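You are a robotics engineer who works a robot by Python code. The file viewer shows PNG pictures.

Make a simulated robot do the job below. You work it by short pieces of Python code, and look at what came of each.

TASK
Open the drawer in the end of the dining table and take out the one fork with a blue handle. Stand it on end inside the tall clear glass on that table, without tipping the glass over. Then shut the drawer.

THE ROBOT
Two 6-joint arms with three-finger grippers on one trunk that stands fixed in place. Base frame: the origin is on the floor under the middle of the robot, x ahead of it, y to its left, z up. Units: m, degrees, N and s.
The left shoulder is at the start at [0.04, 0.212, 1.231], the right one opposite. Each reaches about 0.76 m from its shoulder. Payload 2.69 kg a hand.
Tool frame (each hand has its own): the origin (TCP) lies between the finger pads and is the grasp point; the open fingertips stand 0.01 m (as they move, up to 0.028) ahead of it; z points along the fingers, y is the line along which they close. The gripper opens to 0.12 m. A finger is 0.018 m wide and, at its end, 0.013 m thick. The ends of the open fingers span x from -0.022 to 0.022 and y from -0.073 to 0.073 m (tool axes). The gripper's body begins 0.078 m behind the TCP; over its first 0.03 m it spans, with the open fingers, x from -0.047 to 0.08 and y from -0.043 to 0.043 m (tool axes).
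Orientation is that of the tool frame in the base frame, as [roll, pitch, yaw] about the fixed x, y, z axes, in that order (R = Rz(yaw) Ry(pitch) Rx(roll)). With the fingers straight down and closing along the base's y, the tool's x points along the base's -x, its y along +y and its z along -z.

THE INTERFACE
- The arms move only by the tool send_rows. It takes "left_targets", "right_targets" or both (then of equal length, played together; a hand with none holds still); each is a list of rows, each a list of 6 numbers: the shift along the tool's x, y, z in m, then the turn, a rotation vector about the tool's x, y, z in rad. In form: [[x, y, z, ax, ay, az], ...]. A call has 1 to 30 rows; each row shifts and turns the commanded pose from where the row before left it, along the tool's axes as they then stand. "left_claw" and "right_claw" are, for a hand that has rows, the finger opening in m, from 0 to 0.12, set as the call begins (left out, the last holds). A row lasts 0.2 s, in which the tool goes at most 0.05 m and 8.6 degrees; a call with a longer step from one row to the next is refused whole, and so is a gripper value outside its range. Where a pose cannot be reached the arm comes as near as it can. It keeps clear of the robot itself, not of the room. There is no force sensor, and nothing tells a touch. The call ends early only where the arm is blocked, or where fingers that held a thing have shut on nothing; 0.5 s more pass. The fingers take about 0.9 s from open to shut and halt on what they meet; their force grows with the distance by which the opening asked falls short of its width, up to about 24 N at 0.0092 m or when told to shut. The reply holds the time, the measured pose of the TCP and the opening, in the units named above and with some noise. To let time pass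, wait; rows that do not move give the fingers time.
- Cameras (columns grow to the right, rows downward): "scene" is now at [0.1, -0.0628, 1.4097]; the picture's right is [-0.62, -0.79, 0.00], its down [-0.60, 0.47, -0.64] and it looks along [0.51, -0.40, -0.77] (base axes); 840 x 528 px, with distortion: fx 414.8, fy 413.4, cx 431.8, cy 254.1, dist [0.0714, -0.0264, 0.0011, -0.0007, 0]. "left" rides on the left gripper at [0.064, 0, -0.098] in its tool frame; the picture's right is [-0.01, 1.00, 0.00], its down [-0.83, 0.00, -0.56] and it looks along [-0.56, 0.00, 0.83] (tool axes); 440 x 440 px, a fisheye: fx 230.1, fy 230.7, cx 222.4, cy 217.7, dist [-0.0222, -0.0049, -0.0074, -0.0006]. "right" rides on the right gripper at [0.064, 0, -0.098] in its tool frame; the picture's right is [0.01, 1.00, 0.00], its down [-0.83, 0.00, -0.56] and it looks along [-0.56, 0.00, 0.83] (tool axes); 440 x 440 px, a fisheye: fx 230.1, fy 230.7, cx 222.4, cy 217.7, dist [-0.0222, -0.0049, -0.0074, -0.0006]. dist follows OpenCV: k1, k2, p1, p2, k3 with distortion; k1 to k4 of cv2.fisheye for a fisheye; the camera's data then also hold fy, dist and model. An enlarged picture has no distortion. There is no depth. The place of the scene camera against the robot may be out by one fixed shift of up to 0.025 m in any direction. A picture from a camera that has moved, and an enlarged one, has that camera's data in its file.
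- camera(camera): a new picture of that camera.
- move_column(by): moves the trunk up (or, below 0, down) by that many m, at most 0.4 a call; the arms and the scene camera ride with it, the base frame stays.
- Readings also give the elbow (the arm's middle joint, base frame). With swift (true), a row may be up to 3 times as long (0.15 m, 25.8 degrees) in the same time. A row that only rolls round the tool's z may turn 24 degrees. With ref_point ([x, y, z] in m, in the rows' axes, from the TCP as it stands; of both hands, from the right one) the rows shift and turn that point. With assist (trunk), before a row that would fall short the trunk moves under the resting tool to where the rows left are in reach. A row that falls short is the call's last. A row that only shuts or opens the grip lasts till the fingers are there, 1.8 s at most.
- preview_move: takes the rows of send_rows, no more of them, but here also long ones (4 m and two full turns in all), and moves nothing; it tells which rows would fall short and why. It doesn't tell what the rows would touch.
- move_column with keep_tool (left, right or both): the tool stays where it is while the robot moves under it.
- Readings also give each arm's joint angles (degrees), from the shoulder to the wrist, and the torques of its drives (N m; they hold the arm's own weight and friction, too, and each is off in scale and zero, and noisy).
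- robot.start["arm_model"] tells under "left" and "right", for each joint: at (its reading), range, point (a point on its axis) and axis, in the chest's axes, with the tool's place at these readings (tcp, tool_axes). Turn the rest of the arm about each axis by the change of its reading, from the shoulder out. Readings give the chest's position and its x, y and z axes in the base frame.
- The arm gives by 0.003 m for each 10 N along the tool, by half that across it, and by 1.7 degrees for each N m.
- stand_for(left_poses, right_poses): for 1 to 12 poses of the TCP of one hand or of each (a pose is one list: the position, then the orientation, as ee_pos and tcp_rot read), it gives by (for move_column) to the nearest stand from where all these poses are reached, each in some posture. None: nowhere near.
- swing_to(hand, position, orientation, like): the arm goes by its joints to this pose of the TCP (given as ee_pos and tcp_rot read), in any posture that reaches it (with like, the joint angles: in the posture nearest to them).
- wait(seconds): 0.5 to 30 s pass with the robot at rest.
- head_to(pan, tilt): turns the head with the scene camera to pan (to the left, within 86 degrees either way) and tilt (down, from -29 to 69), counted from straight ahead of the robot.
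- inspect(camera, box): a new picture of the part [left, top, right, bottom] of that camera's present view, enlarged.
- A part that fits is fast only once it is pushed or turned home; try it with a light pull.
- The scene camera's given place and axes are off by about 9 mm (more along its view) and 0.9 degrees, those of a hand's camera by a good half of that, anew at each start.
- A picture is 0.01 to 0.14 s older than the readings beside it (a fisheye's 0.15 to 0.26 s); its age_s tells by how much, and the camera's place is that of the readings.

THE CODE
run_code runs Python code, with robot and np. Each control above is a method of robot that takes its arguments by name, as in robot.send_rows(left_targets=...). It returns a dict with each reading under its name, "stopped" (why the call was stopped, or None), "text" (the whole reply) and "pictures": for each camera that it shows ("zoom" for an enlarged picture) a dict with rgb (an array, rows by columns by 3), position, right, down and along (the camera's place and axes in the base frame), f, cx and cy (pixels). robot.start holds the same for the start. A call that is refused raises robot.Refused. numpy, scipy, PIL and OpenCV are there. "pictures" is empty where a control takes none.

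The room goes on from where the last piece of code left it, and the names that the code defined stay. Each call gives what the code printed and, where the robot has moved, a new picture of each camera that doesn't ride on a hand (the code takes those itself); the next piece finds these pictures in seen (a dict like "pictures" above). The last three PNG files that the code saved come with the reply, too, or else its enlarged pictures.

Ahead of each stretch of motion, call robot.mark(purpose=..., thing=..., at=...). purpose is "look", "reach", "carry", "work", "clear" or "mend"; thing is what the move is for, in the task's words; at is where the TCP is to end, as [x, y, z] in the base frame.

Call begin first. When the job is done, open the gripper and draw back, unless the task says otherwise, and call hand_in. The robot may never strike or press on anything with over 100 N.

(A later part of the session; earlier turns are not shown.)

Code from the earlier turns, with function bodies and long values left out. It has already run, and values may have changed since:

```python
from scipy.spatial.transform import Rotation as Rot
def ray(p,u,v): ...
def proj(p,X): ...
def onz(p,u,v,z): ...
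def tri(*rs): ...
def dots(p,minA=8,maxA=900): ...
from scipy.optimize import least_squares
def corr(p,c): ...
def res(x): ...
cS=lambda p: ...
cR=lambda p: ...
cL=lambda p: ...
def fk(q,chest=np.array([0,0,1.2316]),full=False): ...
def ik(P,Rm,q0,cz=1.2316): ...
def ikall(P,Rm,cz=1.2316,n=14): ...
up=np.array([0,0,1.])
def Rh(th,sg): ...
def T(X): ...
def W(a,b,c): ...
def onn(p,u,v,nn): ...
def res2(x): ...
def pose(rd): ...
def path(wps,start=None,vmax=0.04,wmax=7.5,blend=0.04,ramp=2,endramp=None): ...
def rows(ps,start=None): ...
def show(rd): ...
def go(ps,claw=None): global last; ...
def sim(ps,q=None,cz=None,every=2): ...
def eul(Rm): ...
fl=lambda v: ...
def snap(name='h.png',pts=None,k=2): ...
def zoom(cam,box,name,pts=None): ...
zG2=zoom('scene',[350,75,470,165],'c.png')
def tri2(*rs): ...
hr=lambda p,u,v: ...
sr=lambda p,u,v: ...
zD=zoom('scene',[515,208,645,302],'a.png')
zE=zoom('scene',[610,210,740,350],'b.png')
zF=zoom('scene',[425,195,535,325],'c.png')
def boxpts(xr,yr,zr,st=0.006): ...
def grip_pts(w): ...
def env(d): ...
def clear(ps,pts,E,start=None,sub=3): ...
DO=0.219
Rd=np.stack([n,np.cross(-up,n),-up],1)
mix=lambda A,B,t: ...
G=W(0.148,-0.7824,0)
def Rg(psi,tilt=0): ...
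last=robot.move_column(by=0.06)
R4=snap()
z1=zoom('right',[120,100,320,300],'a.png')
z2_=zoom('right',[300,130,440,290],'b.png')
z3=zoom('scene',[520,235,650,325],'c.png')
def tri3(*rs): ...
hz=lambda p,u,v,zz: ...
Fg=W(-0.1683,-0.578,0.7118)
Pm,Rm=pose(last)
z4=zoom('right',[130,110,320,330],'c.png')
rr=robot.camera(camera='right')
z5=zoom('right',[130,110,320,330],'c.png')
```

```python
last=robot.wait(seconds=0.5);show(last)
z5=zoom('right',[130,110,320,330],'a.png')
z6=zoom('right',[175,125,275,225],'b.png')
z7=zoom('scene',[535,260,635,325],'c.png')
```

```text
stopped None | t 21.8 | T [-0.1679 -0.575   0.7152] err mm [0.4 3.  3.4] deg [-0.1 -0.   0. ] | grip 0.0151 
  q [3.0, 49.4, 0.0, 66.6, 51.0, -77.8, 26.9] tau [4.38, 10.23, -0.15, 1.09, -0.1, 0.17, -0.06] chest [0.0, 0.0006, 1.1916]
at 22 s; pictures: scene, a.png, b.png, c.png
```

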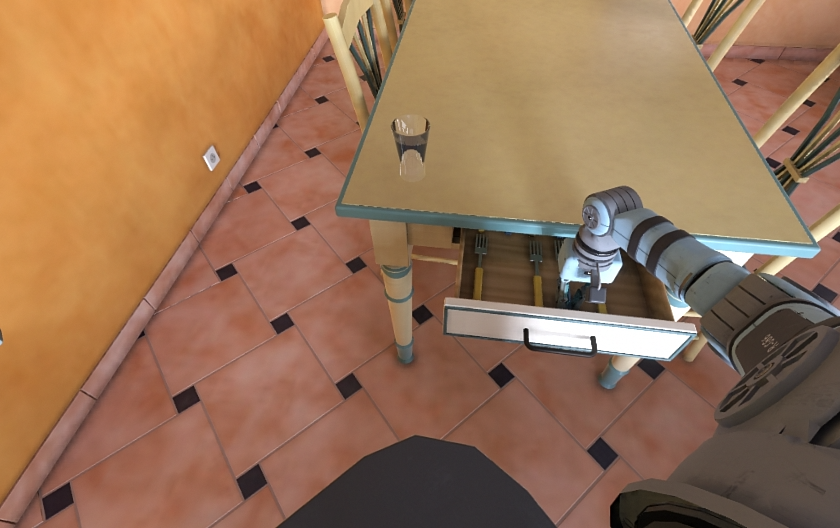

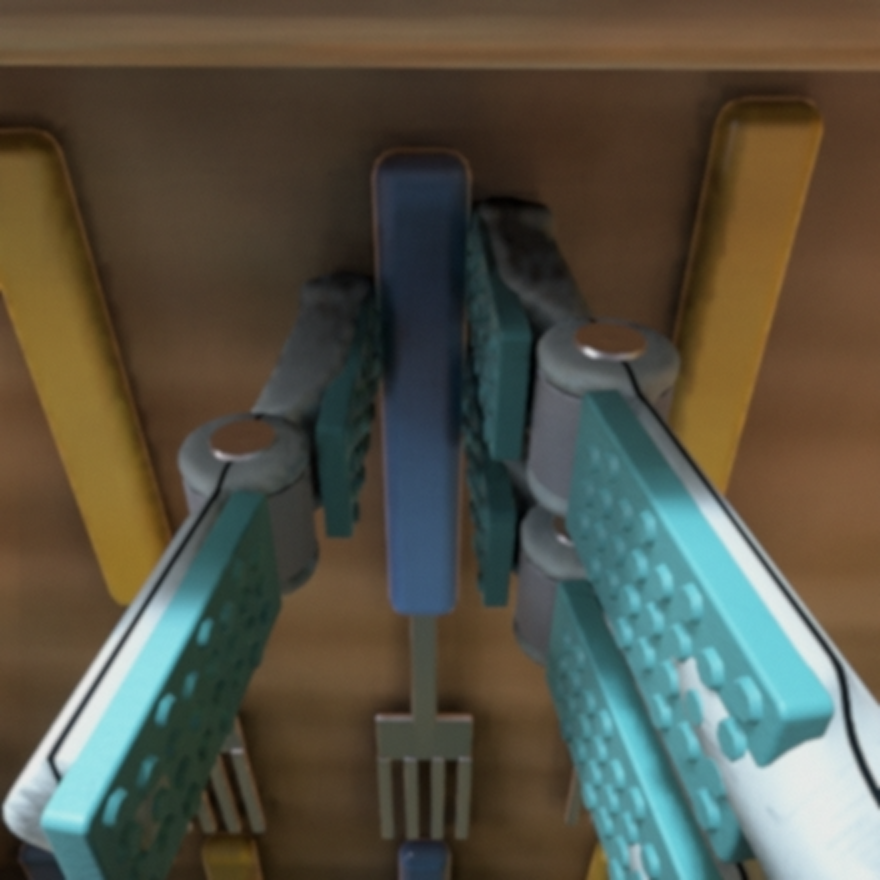

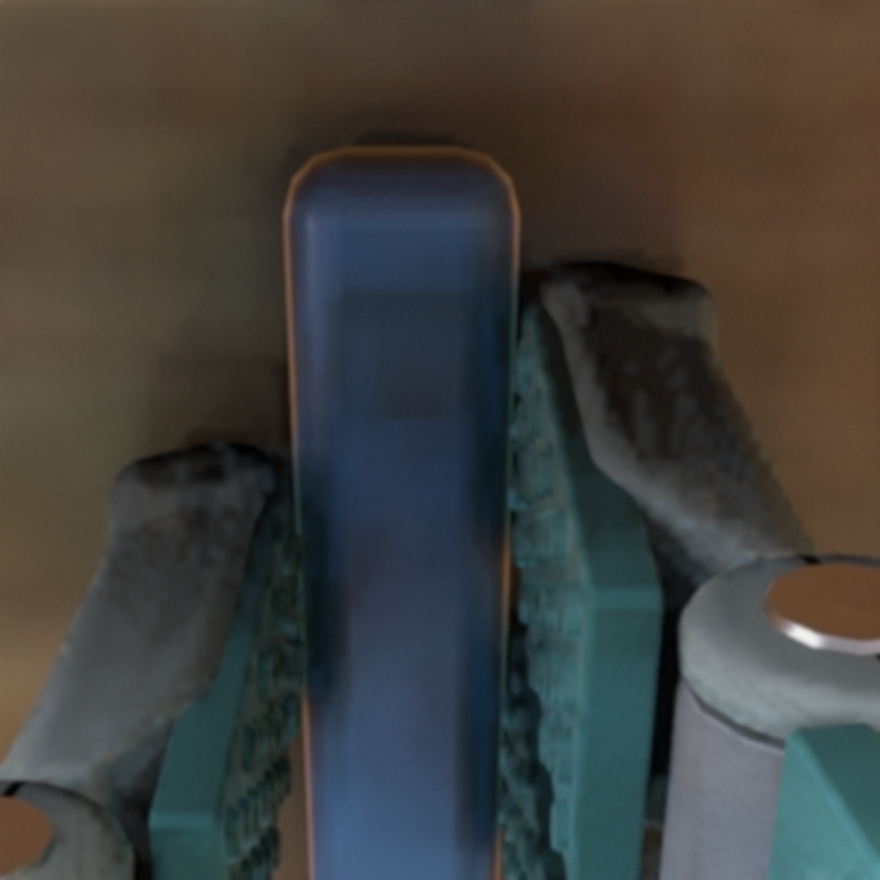

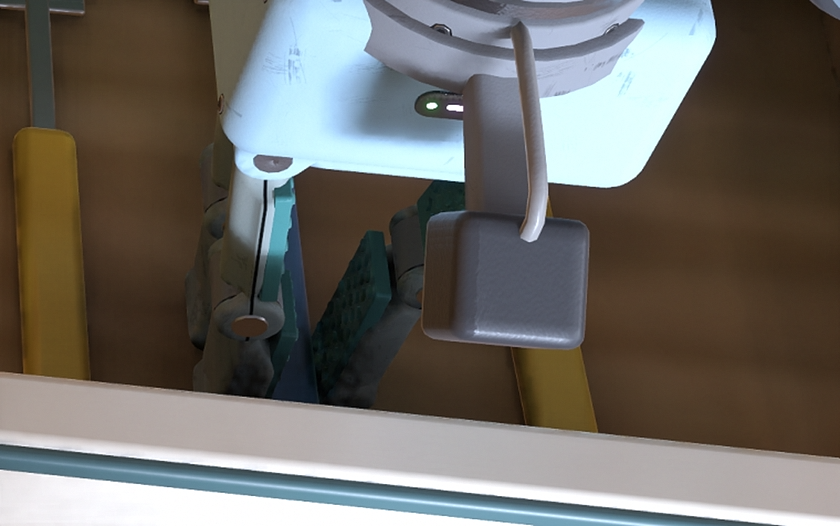

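```python
fork=np.vstack([boxpts((-0.071,0.031),(-0.008,0.008),(0.018,0.029),0.004),boxpts((-0.112,-0.07),(-0.003,0.003),(0.02,0.028),0.004),boxpts((-0.166,-0.11),(-0.013,0.013),(0.018,0.029),0.004)])
def Ryt(yaw,tilt): return Rot.from_euler('z',yaw,degrees=True).as_matrix()@Rd@Rot.from_euler('y',tilt,degrees=True).as_matrix()
print(T(Ryt(0,90)[:,0]),T(Ryt(-160,90)[:,2]),T(Rg(20)[:,2]))
RF=Rg(15);Pa=G+1.112*up-0.0235*RF[:,2]
wps=[(W(-0.168,-0.573,0.752),Ryt(0,5)),(W(-0.155,-0.556,0.822),Ryt(-14,22)),(W(-0.105,-0.515,0.875),Ryt(-42,30)),(W(-0.02,-0.56,1.0),Ryt(-85,50)),(W(0.085,-0.685,1.10),Ryt(-135,76)),(Pa,RF)]
ps=path(wps,vmax=0.03,wmax=7.5,blend=0.04,ramp=2,endramp=2)
print(len(ps));q=sim(ps,every=1)
E=env(DO);print(clear(ps,grip_pts(0.015),E));print(clear(ps,fork,E))
for i,(p,Rm) in enumerate(ps): print(i,'tip',T(p+Rm@[-0.165,0,0.024]).round(3),'end',T(p+Rm@[0.03,0,0.024]).round(3))
print(robot.preview_move(right_targets=rows(ps[:30]))['text'])
```

```text
[0. 0. 1.] [ 0.342  -0.9397 -0.    ] [ 0.342  -0.9397  0.    ]
29
0 [-0.168 -0.577  0.721] [  4.  50.   0.  66.  52. -80.  26.] 0.0 elb [-0.25 -0.37  1.01] wr [-0.17 -0.58  0.94]
1 [-0.168 -0.574  0.74 ] [  5.  52.   0.  68.  54. -84.  27.] 0.0 elb [-0.26 -0.37  1.01] wr [-0.17 -0.59  0.96]
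2 [-0.165 -0.569  0.766] [  8.  54.   0.  67.  58. -92.  30.] 0.0 elb [-0.25 -0.38  1.02] wr [-0.17 -0.6   0.98]
3 [-0.161 -0.564  0.79 ] [ 12.  55.   0.  65.  61. -99.  32.] 0.0 elb [-0.25 -0.39  1.03] wr [-0.17 -0.62  1.  ]
4 [-0.155 -0.557  0.811] [  15.   56.    0.   63.   64. -104.   37.] 0.0 elb [-0.24 -0.4   1.04] wr [-0.17 -0.63  1.02]
5 [-0.146 -0.549  0.829] [  16.   57.    0.   64.   70. -107.   44.] 0.0 elb [-0.25 -0.4   1.05] wr [-0.17 -0.63  1.03]
6 [-0.135 -0.539  0.843] [  12.   60.    0.   68.   78. -106.   54.] 0.0 elb [-0.26 -0.4   1.05] wr [-0.18 -0.62  1.04]
7 [-0.122 -0.529  0.857] [   8.   63.    0.   73.   87. -102.   65.] 0.0 elb [-0.28 -0.39  1.07] wr [-0.18 -0.61  1.05]
8 [-0.11  -0.522  0.871] [  3.  68.   0.  78.  96. -96.  74.] 0.0 elb [-0.29 -0.39  1.08] wr [-0.18 -0.61  1.06]
9 [-0.097 -0.521  0.888] [ -1.  72.   0.  81. 104. -90.  81.] 0.0 elb [-0.3  -0.39  1.1 ] wr [-0.18 -0.6   1.07]
10 [-0.084 -0.526  0.907] [ -5.  76.   0.  82. 112. -83.  85.] 0.0 elb [-0.31 -0.39  1.12] wr [-0.19 -0.6   1.09]
11 [-0.07  -0.533  0.926] [-11.  83.   0.  84. 123. -75.  88.] 0.0 elb [-0.31 -0.4   1.15] wr [-0.19 -0.6   1.1 ]
12 [-0.057 -0.54   0.945] [-18.  90.   0.  84. 136. -66.  87.] 0.0158 elb [-0.31 -0.4   1.18] wr [-0.19 -0.6   1.11]
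13 [-0.044 -0.547  0.965] [-16.  90.   0.  84. 138. -64.  93.] 0.043 elb [-0.31 -0.4   1.18] wr [-0.19 -0.6   1.12]
14 [-0.031 -0.555  0.984] [-13.  90.   0.  85. 140. -62.  99.] 0.0695 elb [-0.31 -0.4   1.19] wr [-0.18 -0.6   1.13]
15 [-0.017 -0.565  1.   ] [-11.  90.   0.  86. 140. -57. 105.] 0.0909 elb [-0.31 -0.4   1.19] wr [-0.18 -0.6   1.14]
16 [-0.004 -0.579  1.015] [-10.  90.   0.  88. 140. -51. 111.] 0.1048 elb [-0.31 -0.4   1.19] wr [-0.17 -0.6   1.15]
17 [ 0.01  -0.595  1.028] [ -9.  90.   0.  91. 138. -43. 116.] 0.1089 elb [-0.31 -0.4   1.19] wr [-0.16 -0.59  1.15]
18 [ 0.024 -0.612  1.041] [ -9.  90.   0.  95. 134. -33. 125.] 0.1025 elb [-0.31 -0.4   1.19] wr [-0.15 -0.58  1.15]
19 [ 0.037 -0.628  1.055] [ -8.  90.   0.  99. 121. -23. 141.] 0.0794 elb [-0.31 -0.4   1.19] wr [-0.13 -0.56  1.15]
20 [ 0.051 -0.644  1.068] [ -9.  90.   0. 104.  93. -14. 172.] 0.0328 elb [-0.31 -0.4   1.19] wr [-0.12 -0.55  1.15]
21 [ 0.065 -0.661  1.081] [-21. 104.   0. 107. 155.  10. 123.] 0.0 elb [-0.29 -0.42  1.25] wr [-0.1  -0.54  1.15]
22 [ 0.078 -0.677  1.092] [-31. 117.   0. 108. 145.  26. 147.] 0.0 elb [-0.24 -0.43  1.29] wr [-0.08 -0.53  1.15]
23 [ 0.091 -0.694  1.1  ] [-38. 127.   0. 107. 151.  40. 154.] 0.0 elb [-0.2  -0.44  1.31] wr [-0.05 -0.53  1.15]
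24 [ 0.104 -0.71   1.104] [-45. 137.   0. 105. 160.  50. 159.] 0.0 elb [-0.14 -0.44  1.32] wr [-0.02 -0.53  1.14]
25 [ 0.117 -0.727  1.107] [-51. 143.   0.  99. 164.  56. 164.] 0.0573 elb [-0.11 -0.44  1.32] wr [-0.   -0.54  1.13]
26 [ 0.129 -0.743  1.109] [-56. 145.   0.  93. 164.  58. 169.] 0.161 elb [-0.09 -0.45  1.31] wr [ 0.01 -0.56  1.11]
27 [ 0.138 -0.754  1.111] [-59. 147.   0.  88. 164.  58. 171.] 0.2344 elb [-0.08 -0.45  1.3 ] wr [ 0.01 -0.57  1.11]
28 [ 0.142 -0.76   1.112] [-59. 147.   0.  87. 164.  58. 172.] 0.2724 elb [-0.08 -0.45  1.29] wr [ 0.01 -0.57  1.11]
{'top': (0.0353, 0), 'front': (0.0182, 4), 'bar': (0.0731, 0), 'sideL': (0.1428, 8), 'sideR': (0.1053, 0), 'floor': (0.0049, 0), 'glass': (0.1527, 21)}
{'top': (0.011, 6), 'front': (0.0087, 4), 'bar': (0.065, 2), 'sideL': (0.1344, 19), 'sideR': (0.1068, 7), 'floor': (0.0029, 0), 'glass': (0.0232, 25)}
0 tip [-0.168 -0.741  0.694] end [-0.168 -0.546  0.698]
1 tip [-0.169 -0.737  0.705] end [-0.167 -0.543  0.718]
2 tip [-0.174 -0.728  0.717] end [-0.163 -0.536  0.746]
3 tip [-0.181 -0.717  0.726] end [-0.156 -0.529  0.774]
4 tip [-0.187 -0.702  0.734] end [-0.147 -0.522  0.798]
5 tip [-0.191 -0.685  0.743] end [-0.134 -0.514  0.818]
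6 tip [-0.194 -0.665  0.751] end [-0.119 -0.506  0.834]
7 tip [-0.194 -0.644  0.76 ] end [-0.102 -0.497  0.849]
8 tip [-0.192 -0.625  0.769] end [-0.085 -0.493  0.865]
9 tip [-0.187 -0.611  0.78 ] end [-0.069 -0.495  0.883]
10 tip [-0.179 -0.602  0.792] end [-0.053 -0.503  0.904]
11 tip [-0.168 -0.595  0.805] end [-0.037 -0.514  0.926]
12 tip [-0.155 -0.588  0.818] end [-0.022 -0.525  0.947]
13 tip [-0.14  -0.58   0.832] end [-0.008 -0.536  0.968]
14 tip [-0.123 -0.574  0.846] end [ 0.006 -0.548  0.989]
15 tip [-0.103 -0.574  0.858] end [ 0.02  -0.563  1.008]
16 tip [-0.082 -0.58   0.868] end [ 0.033 -0.581  1.025]
17 tip [-0.059 -0.591  0.877] end [ 0.046 -0.601  1.041]
18 tip [-0.036 -0.603  0.886] end [ 0.058 -0.621  1.056]
19 tip [-0.012 -0.616  0.896] end [ 0.07  -0.64   1.071]
20 tip [ 0.012 -0.631  0.906] end [ 0.081 -0.66   1.086]
21 tip [ 0.037 -0.647  0.917] end [ 0.091 -0.679  1.101]
22 tip [ 0.06  -0.665  0.927] end [ 0.102 -0.698  1.114]
23 tip [ 0.082 -0.686  0.933] end [ 0.111 -0.716  1.124]
24 tip [ 0.1   -0.709  0.937] end [ 0.121 -0.733  1.13 ]
25 tip [ 0.117 -0.733  0.94 ] end [ 0.13  -0.75   1.134]
26 tip [ 0.133 -0.758  0.943] end [ 0.139 -0.767  1.138]
27 tip [ 0.143 -0.775  0.946] end [ 0.145 -0.778  1.141]
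28 tip [ 0.148 -0.783  0.947] end [ 0.148 -0.783  1.142]
right hand would fall short: row 13, 14, 15, 16, 17, 18, 19, 20, 21, 22, 23, 24, 25, 26, 27, 28 (row 13: the arm can't take that pose from this posture; short by 0.019 m and 6.0 degrees; another posture of the arm reaches the last pose; with assist the robot looks for a place from which the rows are in reach)
at 22 s; pictures: scene
```

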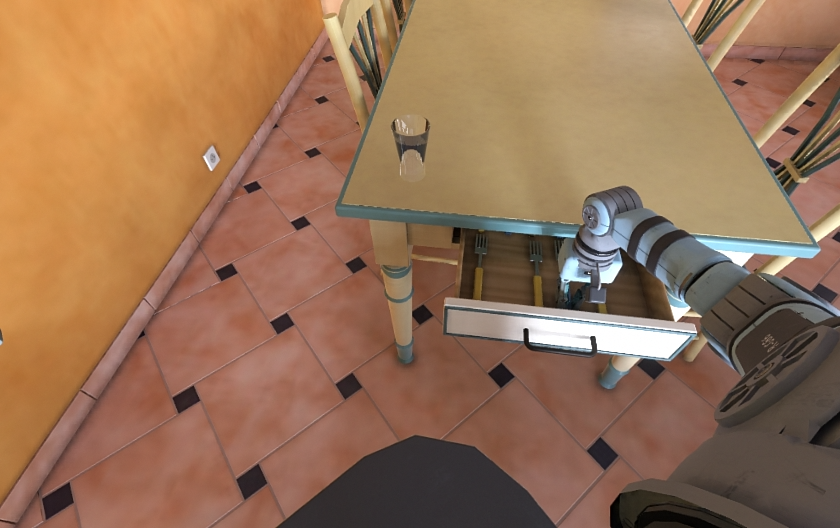

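```python
CZ=1.1905;ch=np.array([0,0,CZ])
RF=Rg(53);Pa=G+1.112*up-0.0235*RF[:,2]
qF,er=ik(Pa,RF,[37,42,0,72,65,-33,150],CZ);print(qF.round(),er)
w3=(W(-0.10,-0.50,0.865),Ryt(-40,28))
q3,er=ik(*w3,[3,68,0,78,96,-96,74],CZ);print(q3.round(),er)
for t in np.linspace(0,1,6):
    p,Rm=fk(q3+(qF-q3)*t,ch);zt=T(Rm[:,2]);yt=T(Rm[:,1])
    print(t,T(p).round(3),'tip',T(p+Rm@[-0.165,0,0.024]).round(3),zt.round(2),yt.round(2))
mids=[fk(q3+(qF-q3)*t,ch) for t in(0.35,0.72)]
wps=[(W(-0.168,-0.574,0.748),Ryt(0,5)),(W(-0.152,-0.560,0.815),Ryt(-14,22)),w3,(mids[0][0],mids[0][1]),(mids[1][0]+0.035*up,mids[1][1]),(Pa,RF)]
ps=path(wps,vmax=0.03,wmax=7.5,blend=0.04,ramp=2,endramp=2)
print(len(ps));q=sim(ps,every=2)
print(clear(ps,grip_pts(0.015),E));print(clear(ps,fork,E))
for i,(p,Rm) in enumerate(ps): print(i,'tip',T(p+Rm@[-0.165,0,0.024]).round(3),'end',T(p+Rm@[0.03,0,0.024]).round(3))
print(robot.preview_move(right_targets=rows(ps+[(Pa-0.135*up,RF)]))['text'])
sim(path([(Pa-0.135*up,RF)],start=(Pa,RF)),q=q,every=1)
```

```text
[ 40.  42.   0.  69.  81. -32. 137.] 1.6311203169337807e-11
[ -6.  72.   0.  87. 100. -88.  80.] 1.9068558571483304e-10
0.0 [-0.1   -0.5    0.865] tip [-0.186 -0.603  0.766] [ 0.3   0.36 -0.88] [ 0.77 -0.64  0.  ]
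0.2 [-0.037 -0.564  0.879] tip [-0.137 -0.648  0.774] [ 0.54  0.12 -0.84] [ 0.5  -0.84  0.2 ]
0.4 [ 0.019 -0.628  0.914] tip [-0.077 -0.688  0.791] [ 0.71 -0.11 -0.69] [ 0.17 -0.93  0.32]
0.6000000000000001 [ 0.066 -0.686  0.968] tip [-0.006 -0.723  0.823] [ 0.81 -0.31 -0.49] [-0.16 -0.93  0.32]
0.8 [ 0.103 -0.733  1.035] tip [ 0.071 -0.755  0.873] [ 0.84 -0.48 -0.25] [-0.44 -0.87  0.21]
1.0 [ 0.129 -0.768  1.112] tip [ 0.148 -0.783  0.947] [ 0.8 -0.6  0. ] [-0.6 -0.8  0. ]
26
0 [-0.168 -0.577  0.721] [  4.  50.   0.  66.  52. -80.  26.] 0.0 elb [-0.25 -0.37  1.01] wr [-0.17 -0.58  0.94]
2 [-0.164 -0.57   0.764] [ 10.  53.   0.  65.  57. -92.  29.] 0.0 elb [-0.25 -0.38  1.02] wr [-0.17 -0.61  0.98]
4 [-0.151 -0.558  0.807] [  17.   54.    0.   61.   63. -105.   36.] 0.0 elb [-0.24 -0.4   1.04] wr [-0.17 -0.63  1.01]
6 [-0.127 -0.532  0.839] [  10.   60.    0.   72.   80. -104.   58.] 0.0 elb [-0.27 -0.39  1.05] wr [-0.17 -0.61  1.04]
8 [-0.097 -0.514  0.863] [ -1.  68.   0.  84.  96. -91.  78.] 0.0 elb [-0.3  -0.39  1.08] wr [-0.17 -0.59  1.06]
10 [-0.06  -0.543  0.88 ] [  1.  68.   0.  83. 100. -82.  86.] 0.0 elb [-0.29 -0.39  1.08] wr [-0.16 -0.59  1.07]
12 [-0.021 -0.584  0.894] [  6.  65.   0.  82.  97. -74.  94.] 0.0 elb [-0.28 -0.39  1.07] wr [-0.16 -0.6   1.07]
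14 [ 0.012 -0.621  0.918] [ 11.  61.   0.  80.  95. -67. 102.] 0.0 elb [-0.27 -0.4   1.06] wr [-0.14 -0.6   1.07]
16 [ 0.039 -0.653  0.958] [ 17.  60.   0.  79.  95. -61. 109.] 0.0 elb [-0.25 -0.41  1.06] wr [-0.13 -0.61  1.09]
18 [ 0.064 -0.684  1.   ] [ 23.  57.   0.  78.  91. -56. 117.] 0.0 elb [-0.23 -0.41  1.05] wr [-0.12 -0.62  1.1 ]
20 [ 0.088 -0.715  1.041] [ 29.  52.   0.  77.  86. -50. 126.] 0.0 elb [-0.21 -0.42  1.05] wr [-0.1  -0.62  1.12]
22 [ 0.109 -0.742  1.077] [ 34.  48.   0.  73.  84. -42. 132.] 0.0 elb [-0.18 -0.43  1.04] wr [-0.08 -0.63  1.11]
24 [ 0.126 -0.764  1.106] [ 38.  43.   0.  70.  82. -34. 136.] 0.0 elb [-0.15 -0.43  1.04] wr [-0.05 -0.63  1.11]
25 [ 0.129 -0.768  1.112] [ 39.  42.   0.  69.  82. -32. 137.] 0.0 elb [-0.15 -0.43  1.04] wr [-0.05 -0.64  1.11]
{'top': (0.0351, 0), 'front': (0.0189, 4), 'bar': (0.0731, 0), 'sideL': (0.1106, 12), 'sideR': (0.1053, 0), 'floor': (0.0048, 0), 'glass': (0.077, 18)}
{'top': (0.0, 12), 'front': (0.0083, 4), 'bar': (0.0655, 2), 'sideL': (0.0864, 18), 'sideR': (0.112, 6), 'floor': (0.0027, 0), 'glass': (0.0, 23)}
0 tip [-0.168 -0.741  0.694] end [-0.168 -0.546  0.698]
1 tip [-0.169 -0.737  0.704] end [-0.167 -0.543  0.718]
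2 tip [-0.174 -0.729  0.714] end [-0.161 -0.537  0.745]
3 tip [-0.18  -0.718  0.721] end [-0.154 -0.531  0.771]
4 tip [-0.185 -0.702  0.729] end [-0.143 -0.523  0.794]
5 tip [-0.188 -0.682  0.738] end [-0.128 -0.512  0.814]
6 tip [-0.189 -0.657  0.748] end [-0.111 -0.498  0.829]
7 tip [-0.188 -0.632  0.757] end [-0.092 -0.486  0.844]
8 tip [-0.181 -0.619  0.765] end [-0.073 -0.485  0.856]
9 tip [-0.17  -0.619  0.771] end [-0.052 -0.497  0.866]
10 tip [-0.154 -0.632  0.775] end [-0.03  -0.52   0.875]
11 tip [-0.137 -0.646  0.778] end [-0.008 -0.544  0.883]
12 tip [-0.119 -0.659  0.782] end [ 0.014 -0.568  0.892]
13 tip [-0.101 -0.672  0.787] end [ 0.033 -0.591  0.903]
14 tip [-0.083 -0.683  0.795] end [ 0.05  -0.612  0.92 ]
15 tip [-0.064 -0.692  0.808] end [ 0.064 -0.631  0.942]
16 tip [-0.045 -0.701  0.822] end [ 0.076 -0.65   0.966]
17 tip [-0.025 -0.711  0.837] end [ 0.088 -0.668  0.99 ]
18 tip [-0.004 -0.721  0.853] end [ 0.1   -0.686  1.014]
19 tip [ 0.017 -0.732  0.869] end [ 0.111 -0.704  1.037]
20 tip [ 0.041 -0.742  0.884] end [ 0.121 -0.722  1.06 ]
21 tip [ 0.066 -0.751  0.898] end [ 0.129 -0.738  1.082]
22 tip [ 0.093 -0.761  0.912] end [ 0.136 -0.753  1.102]
23 tip [ 0.121 -0.771  0.929] end [ 0.143 -0.768  1.122]
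24 tip [ 0.139 -0.779  0.941] end [ 0.146 -0.778  1.136]
25 tip [ 0.148 -0.783  0.947] end [ 0.148 -0.783  1.142]
every row is in reach
0 [ 0.129 -0.768  1.101] [ 38.  41.   0.  68.  84. -31. 134.] 0.0 elb [-0.15 -0.43  1.04] wr [-0.05 -0.64  1.1 ]
1 [ 0.129 -0.768  1.078] [ 37.  40.   0.  66.  90. -29. 127.] 0.0 elb [-0.15 -0.42  1.03] wr [-0.05 -0.64  1.08]
2 [ 0.129 -0.768  1.044] [ 35.  39.   0.  61.  99. -28. 115.] 0.0 elb [-0.14 -0.42  1.02] wr [-0.05 -0.64  1.04]
3 [ 0.129 -0.768  1.011] [ 35.  37.   0.  55. 110. -29. 101.] 0.0 elb [-0.14 -0.41  1.01] wr [-0.05 -0.64  1.01]
4 [ 0.129 -0.768  0.988] [ 35.  35.   0.  50. 118. -30.  91.] 0.0 elb [-0.13 -0.41  1.01] wr [-0.05 -0.64  0.99]
5 [ 0.129 -0.768  0.977] [ 36.  34.   0.  46. 121. -31.  86.] 0.0 elb [-0.12 -0.41  1.01] wr [-0.05 -0.64  0.98]
at 22 s; pictures: scene
```

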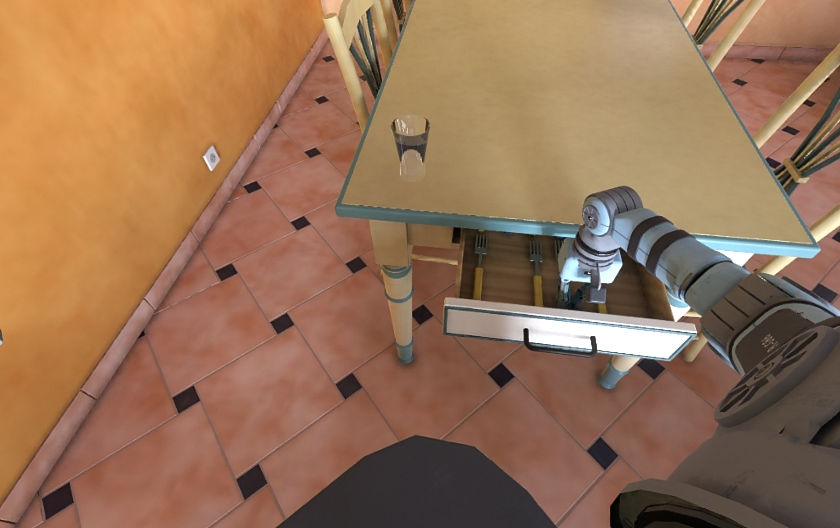

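```python
Pa=G+1.118*up-0.0235*RF[:,2]
w3=(W(-0.09,-0.515,0.862),Ryt(-44,30))
wps=[(W(-0.168,-0.576,0.748),Ryt(0,6)),(W(-0.143,-0.570,0.812),Ryt(-20,24)),w3,(mids[0][0]+W(-0.005,0.035,0.075),mids[0][1]),(mids[1][0]+W(-0.002,0.022,0.088),mids[1][1]),(Pa,RF)]
ps=path(wps,vmax=0.03,wmax=7.5,blend=0.04,ramp=2,endramp=2)
print(len(ps));q=sim(ps,every=2)
off=W(0,0.001,0.002);pso=[(p+off,Rm) for p,Rm in ps]
print(clear(pso,grip_pts(0.015),E));print(clear(pso,fork,E))
for i,(p,Rm) in enumerate(pso): print(i,'tip',T(p+Rm@[-0.165,0,0.024]).round(3),'end',T(p+Rm@[0.03,0,0.024]).round(3))
print(robot.preview_move(right_targets=rows(ps))['text'])
```

```text
26
0 [-0.168 -0.577  0.722] [  5.  50.   0.  65.  52. -80.  26.] 0.0 elb [-0.25 -0.37  1.01] wr [-0.17 -0.58  0.94]
2 [-0.162 -0.575  0.76 ] [ 12.  52.   0.  62.  56. -92.  27.] 0.0 elb [-0.24 -0.39  1.02] wr [-0.17 -0.61  0.98]
4 [-0.149 -0.571  0.796] [  22.   52.    0.   53.   58. -104.   33.] 0.0 elb [-0.22 -0.41  1.03] wr [-0.17 -0.64  1.  ]
6 [-0.125 -0.551  0.829] [  19.   55.    0.   60.   71. -107.   52.] 0.0 elb [-0.24 -0.4   1.04] wr [-0.17 -0.64  1.03]
8 [-0.094 -0.526  0.86 ] [  5.  64.   0.  77.  92. -96.  77.] 0.0 elb [-0.28 -0.39  1.07] wr [-0.17 -0.6   1.05]
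10 [-0.061 -0.535  0.899] [ -3.  74.   0.  87. 106. -79.  89.] 0.0 elb [-0.3  -0.39  1.11] wr [-0.17 -0.59  1.09]
12 [-0.028 -0.558  0.942] [-16.  90.   0.  93. 125. -54.  92.] 0.0005 elb [-0.31 -0.4   1.18] wr [-0.16 -0.58  1.12]
13 [-0.011 -0.57   0.963] [-13.  90.   0.  94. 123. -51.  98.] 0.0142 elb [-0.31 -0.4   1.19] wr [-0.15 -0.58  1.13]
14 [ 0.004 -0.585  0.983] [-11.  90.   0.  95. 123. -46. 103.] 0.012 elb [-0.31 -0.4   1.19] wr [-0.15 -0.57  1.14]
16 [ 0.032 -0.62   1.021] [  6.  77.   0.  94. 107. -52. 119.] 0.0 elb [-0.3  -0.4   1.13] wr [-0.14 -0.58  1.15]
18 [ 0.06  -0.656  1.058] [ 19.  67.   0.  91.  95. -54. 130.] 0.0 elb [-0.27 -0.41  1.09] wr [-0.12 -0.59  1.16]
20 [ 0.086 -0.693  1.09 ] [ 29.  58.   0.  87.  84. -52. 138.] 0.0 elb [-0.23 -0.42  1.07] wr [-0.1  -0.6   1.17]
22 [ 0.108 -0.731  1.107] [ 34.  50.   0.  80.  80. -43. 141.] 0.0 elb [-0.19 -0.43  1.05] wr [-0.08 -0.62  1.14]
24 [ 0.126 -0.762  1.116] [ 39.  43.   0.  71.  80. -34. 139.] 0.0 elb [-0.16 -0.43  1.04] wr [-0.05 -0.63  1.12]
25 [ 0.129 -0.768  1.118] [ 40.  42.   0.  69.  81. -33. 138.] 0.0 elb [-0.15 -0.43  1.04] wr [-0.05 -0.64  1.12]
{'top': (0.0354, 0), 'front': (0.0233, 0), 'bar': (0.0739, 0), 'sideL': (0.1245, 8), 'sideR': (0.1054, 0), 'floor': (0.0055, 0), 'glass': (0.1389, 18)}
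{'top': (0.0199, 6), 'front': (0.0147, 4), 'bar': (0.0682, 2), 'sideL': (0.13, 8), 'sideR': (0.111, 6), 'floor': (0.0032, 0), 'glass': (0.0257, 23)}
0 tip [-0.168 -0.741  0.695] end [-0.168 -0.546  0.7  ]
1 tip [-0.169 -0.738  0.703] end [-0.166 -0.543  0.72 ]
2 tip [-0.174 -0.732  0.711] end [-0.159 -0.54   0.744]
3 tip [-0.181 -0.724  0.716] end [-0.15  -0.538  0.765]
4 tip [-0.187 -0.712  0.721] end [-0.139 -0.535  0.786]
5 tip [-0.19  -0.695  0.728] end [-0.125 -0.528  0.805]
6 tip [-0.19  -0.672  0.737] end [-0.108 -0.517  0.822]
7 tip [-0.187 -0.645  0.747] end [-0.088 -0.504  0.838]
8 tip [-0.18  -0.625  0.76 ] end [-0.068 -0.497  0.856]
9 tip [-0.17  -0.616  0.776] end [-0.049 -0.5    0.875]
10 tip [-0.156 -0.619  0.794] end [-0.03  -0.512  0.897]
11 tip [-0.141 -0.625  0.813] end [-0.011 -0.526  0.919]
12 tip [-0.126 -0.632  0.832] end [ 0.007 -0.541  0.942]
13 tip [-0.109 -0.638  0.849] end [ 0.025 -0.556  0.965]
14 tip [-0.092 -0.646  0.864] end [ 0.041 -0.574  0.987]
15 tip [-0.073 -0.656  0.877] end [ 0.056 -0.593  1.009]
16 tip [-0.053 -0.668  0.888] end [ 0.07  -0.615  1.03 ]
17 tip [-0.032 -0.68   0.9  ] end [ 0.083 -0.636  1.052]
18 tip [-0.01  -0.692  0.913] end [ 0.096 -0.657  1.073]
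19 tip [ 0.013 -0.706  0.926] end [ 0.108 -0.678  1.094]
20 tip [ 0.038 -0.719  0.935] end [ 0.119 -0.699  1.111]
21 tip [ 0.064 -0.734  0.941] end [ 0.128 -0.72   1.124]
22 tip [ 0.092 -0.749  0.944] end [ 0.135 -0.741  1.134]
23 tip [ 0.12  -0.765  0.948] end [ 0.142 -0.761  1.142]
24 tip [ 0.139 -0.776  0.953] end [ 0.146 -0.775  1.147]
25 tip [ 0.148 -0.782  0.955] end [ 0.148 -0.782  1.15 ]
right hand would fall short: row 13, 14 (row 13: the arm can't take that pose from this posture; short by 0.006 m and 1.0 degrees; another posture of the arm reaches the last pose; with assist the robot looks for a place from which the rows are in reach)
at 22 s; pictures: scene
```

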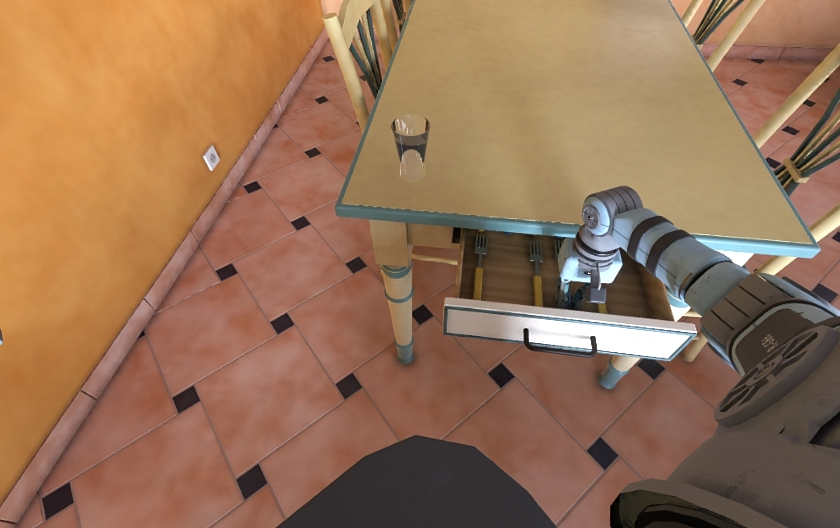

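```python
w3=(W(-0.08,-0.515,0.862),Ryt(-44,30))
wps=[(W(-0.168,-0.576,0.748),Ryt(0,6)),(W(-0.141,-0.570,0.812),Ryt(-20,24)),w3,(mids[0][0]+W(0.028,0.030,0.070),mids[0][1]),(mids[1][0]+W(0.008,0.022,0.088),mids[1][1]),(Pa,RF)]
ps=path(wps,vmax=0.028,wmax=6.5,blend=0.04,ramp=2,endramp=2)
print(len(ps));q=sim(ps,every=2)
pso=[(p+off,Rm) for p,Rm in ps]
c=clear(pso,fork,E);print(clear(pso,grip_pts(0.015),E));print(c)
pv=robot.preview_move(right_targets=rows(ps))['text'];print(pv)
qq=np.array(last['right_joint angles']);Q=[]
for p,Rm in ps: qq,er=ik(p,Rm,qq,CZ);Q.append(qq)
Q=np.array(Q);print(Q.min(0),Q.max(0))
assert 'every row' in pv and min(c[k][0] for k in c if k!='floor')>0.012 and Q[:,1].max()<78 and len(ps)<=30
robot.mark(purpose='carry',thing='fork with a blue handle',at=fl(Pa-0.13*up))
go(ps)
R7=snap('a.png',pts=[G+0.915*up,G+0.807*up])
z8=zoom('scene',[330,20,530,190],'b.png',pts=[G+0.915*up,G+0.807*up])
z9=zoom('right',[160,230,290,360],'c.png')
```

```text
29
0 [-0.168 -0.578  0.721] [  5.  50.   0.  65.  51. -80.  26.] 0.0 elb [-0.25 -0.37  1.  ] wr [-0.17 -0.58  0.94]
2 [-0.163 -0.575  0.756] [ 11.  52.   0.  62.  55. -91.  27.] 0.0 elb [-0.24 -0.38  1.02] wr [-0.17 -0.61  0.97]
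4 [-0.151 -0.572  0.788] [  20.   51.    0.   55.   57. -101.   31.] 0.0 elb [-0.22 -0.4   1.03] wr [-0.17 -0.64  1.  ]
6 [-0.133 -0.562  0.817] [  23.   53.    0.   54.   63. -108.   42.] 0.0 elb [-0.22 -0.41  1.04] wr [-0.17 -0.64  1.02]
8 [-0.103 -0.536  0.843] [  13.   58.    0.   70.   81. -104.   66.] 0.0 elb [-0.25 -0.4   1.05] wr [-0.16 -0.62  1.04]
10 [-0.071 -0.525  0.872] [  5.  64.   0.  82.  94. -93.  84.] 0.0 elb [-0.28 -0.39  1.07] wr [-0.16 -0.6   1.06]
12 [-0.036 -0.541  0.906] [  5.  68.   0.  87.  99. -83.  95.] 0.0 elb [-0.29 -0.4   1.09] wr [-0.15 -0.59  1.09]
14 [ 0.    -0.563  0.941] [  7.  70.   0.  92. 100. -74. 105.] 0.0 elb [-0.29 -0.4   1.09] wr [-0.13 -0.58  1.12]
16 [ 0.032 -0.587  0.976] [ 11.  69.   0.  95.  96. -68. 116.] 0.0 elb [-0.28 -0.4   1.09] wr [-0.12 -0.58  1.14]
18 [ 0.054 -0.619  1.013] [ 17.  66.   0.  93.  93. -63. 123.] 0.0 elb [-0.27 -0.41  1.09] wr [-0.11 -0.58  1.15]
20 [ 0.074 -0.653  1.051] [ 23.  62.   0.  90.  89. -59. 131.] 0.0 elb [-0.25 -0.42  1.08] wr [-0.11 -0.59  1.16]
22 [ 0.093 -0.687  1.085] [ 30.  57.   0.  87.  82. -55. 138.] 0.0 elb [-0.22 -0.42  1.07] wr [-0.09 -0.6   1.17]
24 [ 0.109 -0.72   1.103] [ 34.  51.   0.  82.  79. -47. 141.] 0.0 elb [-0.2  -0.43  1.05] wr [-0.08 -0.61  1.15]
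26 [ 0.122 -0.752  1.113] [ 38.  45.   0.  74.  79. -37. 140.] 0.0 elb [-0.17 -0.43  1.04] wr [-0.06 -0.63  1.13]
28 [ 0.129 -0.768  1.118] [ 40.  42.   0.  69.  81. -33. 138.] 0.0 elb [-0.15 -0.43  1.04] wr [-0.05 -0.64  1.12]
{'top': (0.0354, 0), 'front': (0.023, 0), 'bar': (0.0736, 0), 'sideL': (0.1174, 10), 'sideR': (0.1054, 0), 'floor': (0.0053, 0), 'glass': (0.1287, 19)}
{'top': (0.0198, 7), 'front': (0.0151, 5), 'bar': (0.0682, 2), 'sideL': (0.1224, 10), 'sideR': (0.1139, 6), 'floor': (0.003, 0), 'glass': (0.0253, 25)}
every row is in reach
[   4.2158   42.0833    0.       52.1915   51.5871 -107.6422   25.9036] [ 40.1049  69.9888   0.      95.0585 100.4001 -32.6651 141.3666]
stopped None | t 28.1 | T [ 0.1278 -0.7679  1.1184] err mm [-1.4  0.3  0.4] deg [-0.2 -0.   0. ] | grip 0.0151 
  q [39.8, 42.4, 0.0, 70.1, 79.9, -32.7, 139.6] tau [12.01, 8.53, -0.21, 4.83, 0.63, 1.3, -0.06] chest [-0.0001, 0.0009, 1.191]
at 28 s; pictures: scene, a.png, b.png, c.png
```

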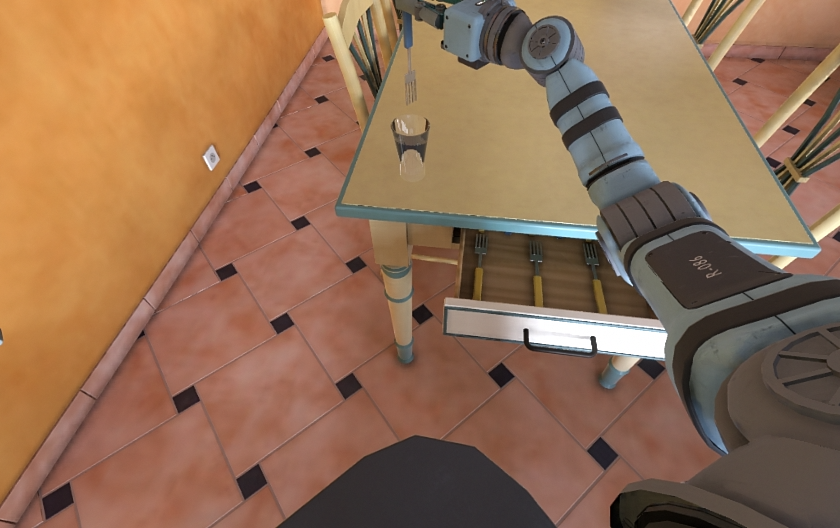

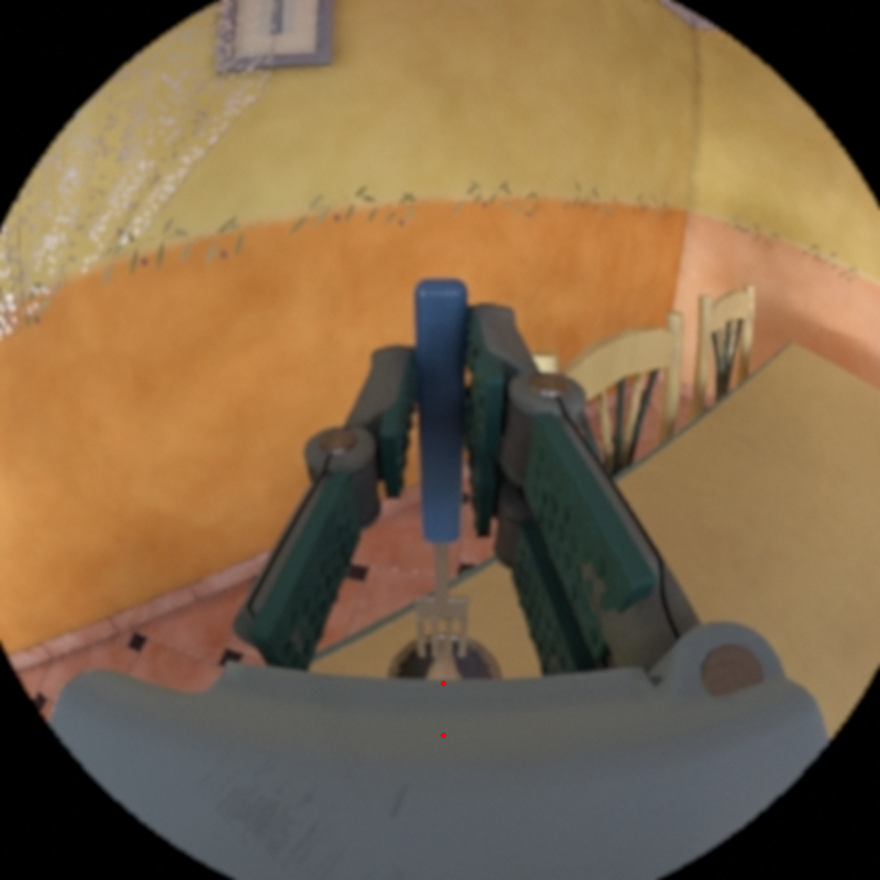

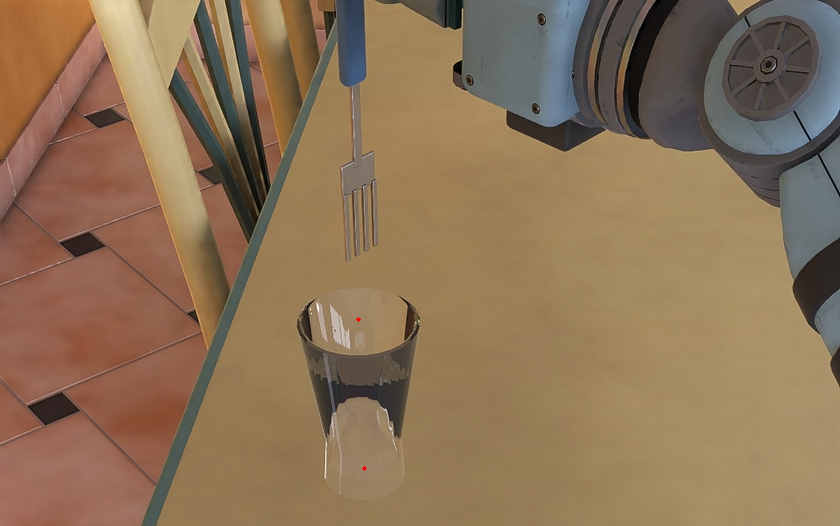

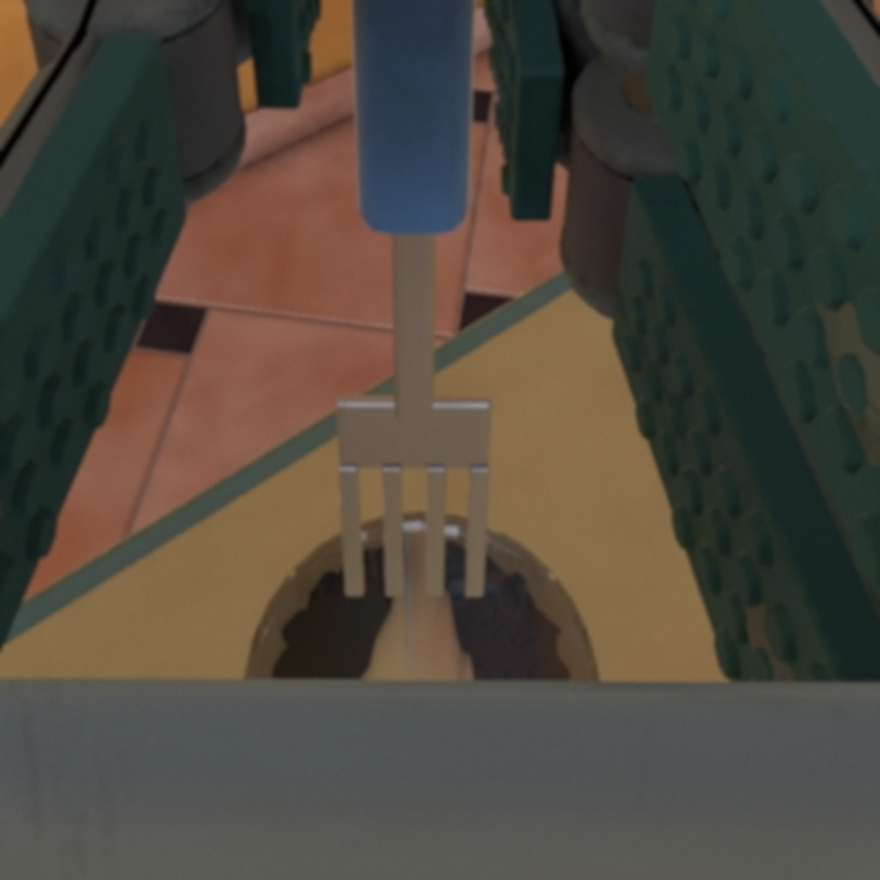

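```python
Pm,Rm=pose(last)
tipX,er=tri(hr(z9,415,597),sr(z8,362,253.5));print('tip',T(tipX),er,Rm.T@(tipX-Pm))
X,er=tri(hr(z9,415,402),sr(z8,358,159));print('head',T(X),er,Rm.T@(X-Pm))
rim=[hr(z9,420,513),hr(z9,246,675),hr(z9,598,675),hr(z9,294,570),hr(z9,552,570),sr(zG2,291,118),sr(zG2,538,114),sr(zG2,415,50),sr(zG2,416,181),sr(z8,297,323),sr(z8,421,321),sr(z8,359,357),sr(z8,359,287)]
def f(v):
    return [np.linalg.norm((o+d*(v[2]-o[2])/d[2])[:2]-v[:2])-v[3] for o,d in rim]
so=least_squares(f,[0.658,-0.447,0.915,0.035]);print('rim',T(so.x[:3]),so.x[3],so.fun)
GC=so.x[:3].copy()
# base: radius from the silhouette, height from the front edge, on the same axis
for zz in(0.80,0.805,0.81,0.815,0.82,0.825,0.83):
    r_=lambda u,v:round(float(np.linalg.norm((onz(cS(zG2),u,v,zz)-GC)[:2])),4)
    print(zz,'sides',r_(349,436),r_(508,434),'front',r_(429,483),'inner arc',r_(425,335),r_(425,352))
zG3=zoom('scene',[365,105,465,190],'a.png')
```

```text
tip [ 0.1441 -0.7796  0.9585] [0.0005, 0.0005] [-0.1599 -0.0005  0.02  ]
head [ 0.1448 -0.7802  1.0118] [0.001, 0.001] [-0.1066 -0.0005  0.0209]
rim [ 0.1487 -0.7855  0.9113] 0.035938515758087916 [ 0.0014  0.0005 -0.0009  0.0014  0.0007 -0.001   0.0005 -0.0013  0.0007 -0.0011  0.0008 -0.0015 -0.0001]
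0.8 sides 0.0248 0.0268 front 0.0269 inner arc 0.0531 0.0434
0.805 sides 0.0258 0.028 front 0.0334 inner arc 0.0457 0.0361
0.81 sides 0.0284 0.0308 front 0.0399 inner arc 0.0384 0.0289
0.815 sides 0.0323 0.0346 front 0.0464 inner arc 0.0311 0.0217
0.82 sides 0.037 0.0393 front 0.0529 inner arc 0.0238 0.0145
0.825 sides 0.0422 0.0445 front 0.0594 inner arc 0.0164 0.0073
0.83 sides 0.0479 0.0501 front 0.0659 inner arc 0.0091 0.0009
at 28 s; pictures: a.png
```

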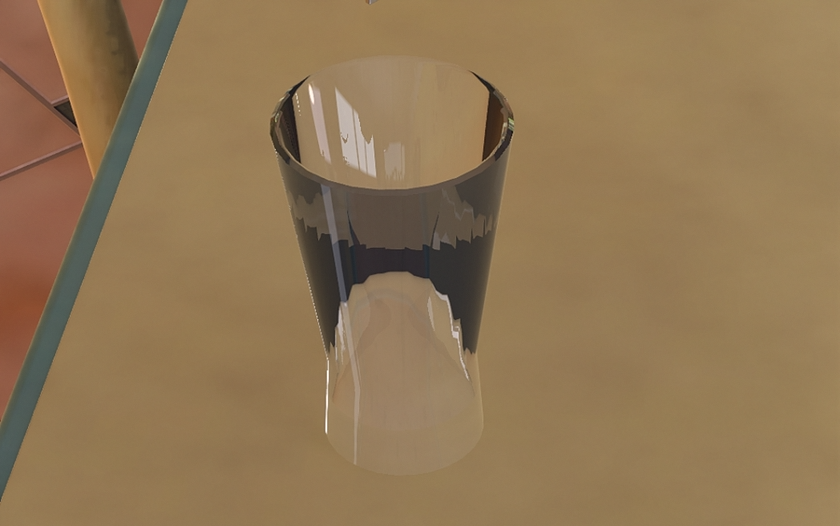

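```python
tipT=np.array([-0.161,-0.0005,0.021])
def at_tip(X,lean):
    Rm=RF@Rot.from_euler('y',-lean,degrees=True).as_matrix()
    return (X-Rm@tipT,Rm)
Gc=W(0.149,-0.7845,0)
w1=at_tip(Gc+0.90*up,3);w2=at_tip(Gc+0.8245*up+0.002*RF[:,2],10)
print(T(w2[1][:,2]),T(w2[1][:,0]))
assert w2[1][2,2]<0
ps=path([w1,w2],vmax=0.02,ramp=1,endramp=3,blend=0.03)
sim(ps);pv=robot.preview_move(right_targets=rows(ps+[(w2[0]-0.015*up,w2[1])]))['text'];print(pv,clear(ps,grip_pts(0.015),E))
assert 'every row' in pv
robot.mark(purpose='carry',thing='fork with a blue handle',at=fl(w2[0]))
go(ps)
Pm,Rm=pose(last);print('tip',T(Pm+Rm@tipT))
zG4=zoom('scene',[365,105,465,190],'a.png',pts=[Pm+Rm@tipT])
z10=zoom('right',[160,230,290,360],'b.png')
```

```text
[ 0.7865 -0.5927 -0.1736] [ 0.1387 -0.1045  0.9848]
0 [ 0.131 -0.77   1.109] [ 40.  41.   0.  68.  81. -32. 137.] 0.0 elb [-0.14 -0.43  1.04] wr [-0.05 -0.64  1.11]
2 [ 0.137 -0.776  1.071] [ 40.  39.   0.  62.  85. -32. 128.] 0.0 elb [-0.13 -0.43  1.03] wr [-0.04 -0.64  1.08]
4 [ 0.145 -0.782  1.033] [ 42.  36.   0.  54.  88. -33. 120.] 0.0 elb [-0.12 -0.43  1.03] wr [-0.03 -0.65  1.06]
6 [ 0.153 -0.788  1.001] [ 46.  33.   0.  44.  90. -34. 112.] 0.0 elb [-0.1  -0.43  1.04] wr [-0.02 -0.66  1.03]
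8 [ 0.156 -0.79   0.987] [ 48.  32.   0.  39.  91. -35. 107.] 0.0 elb [-0.09 -0.43  1.05] wr [-0.02 -0.66  1.02]
every row is in reach {'top': (0.1394, 8), 'front': (0.2143, 8), 'bar': (0.2778, 8), 'sideL': (0.1844, 8), 'sideR': (0.3054, 8), 'floor': (0.2644, 8), 'glass': (0.0442, 8)}
stopped None | t 30.1 | T [ 0.157  -0.7886  0.9875] err mm [0.9 1.9 0.8] deg [-0.1   0.2   0.02] | grip 0.0151 
  q [46.5, 32.6, 0.0, 41.1, 90.6, -34.0, 109.1] tau [14.74, 6.73, -0.35, 5.34, 0.88, 0.51, -0.12] chest [-0.0001, 0.001, 1.191]
tip [ 0.152  -0.7841  0.8253]
at 30 s; pictures: scene, a.png, b.png
```

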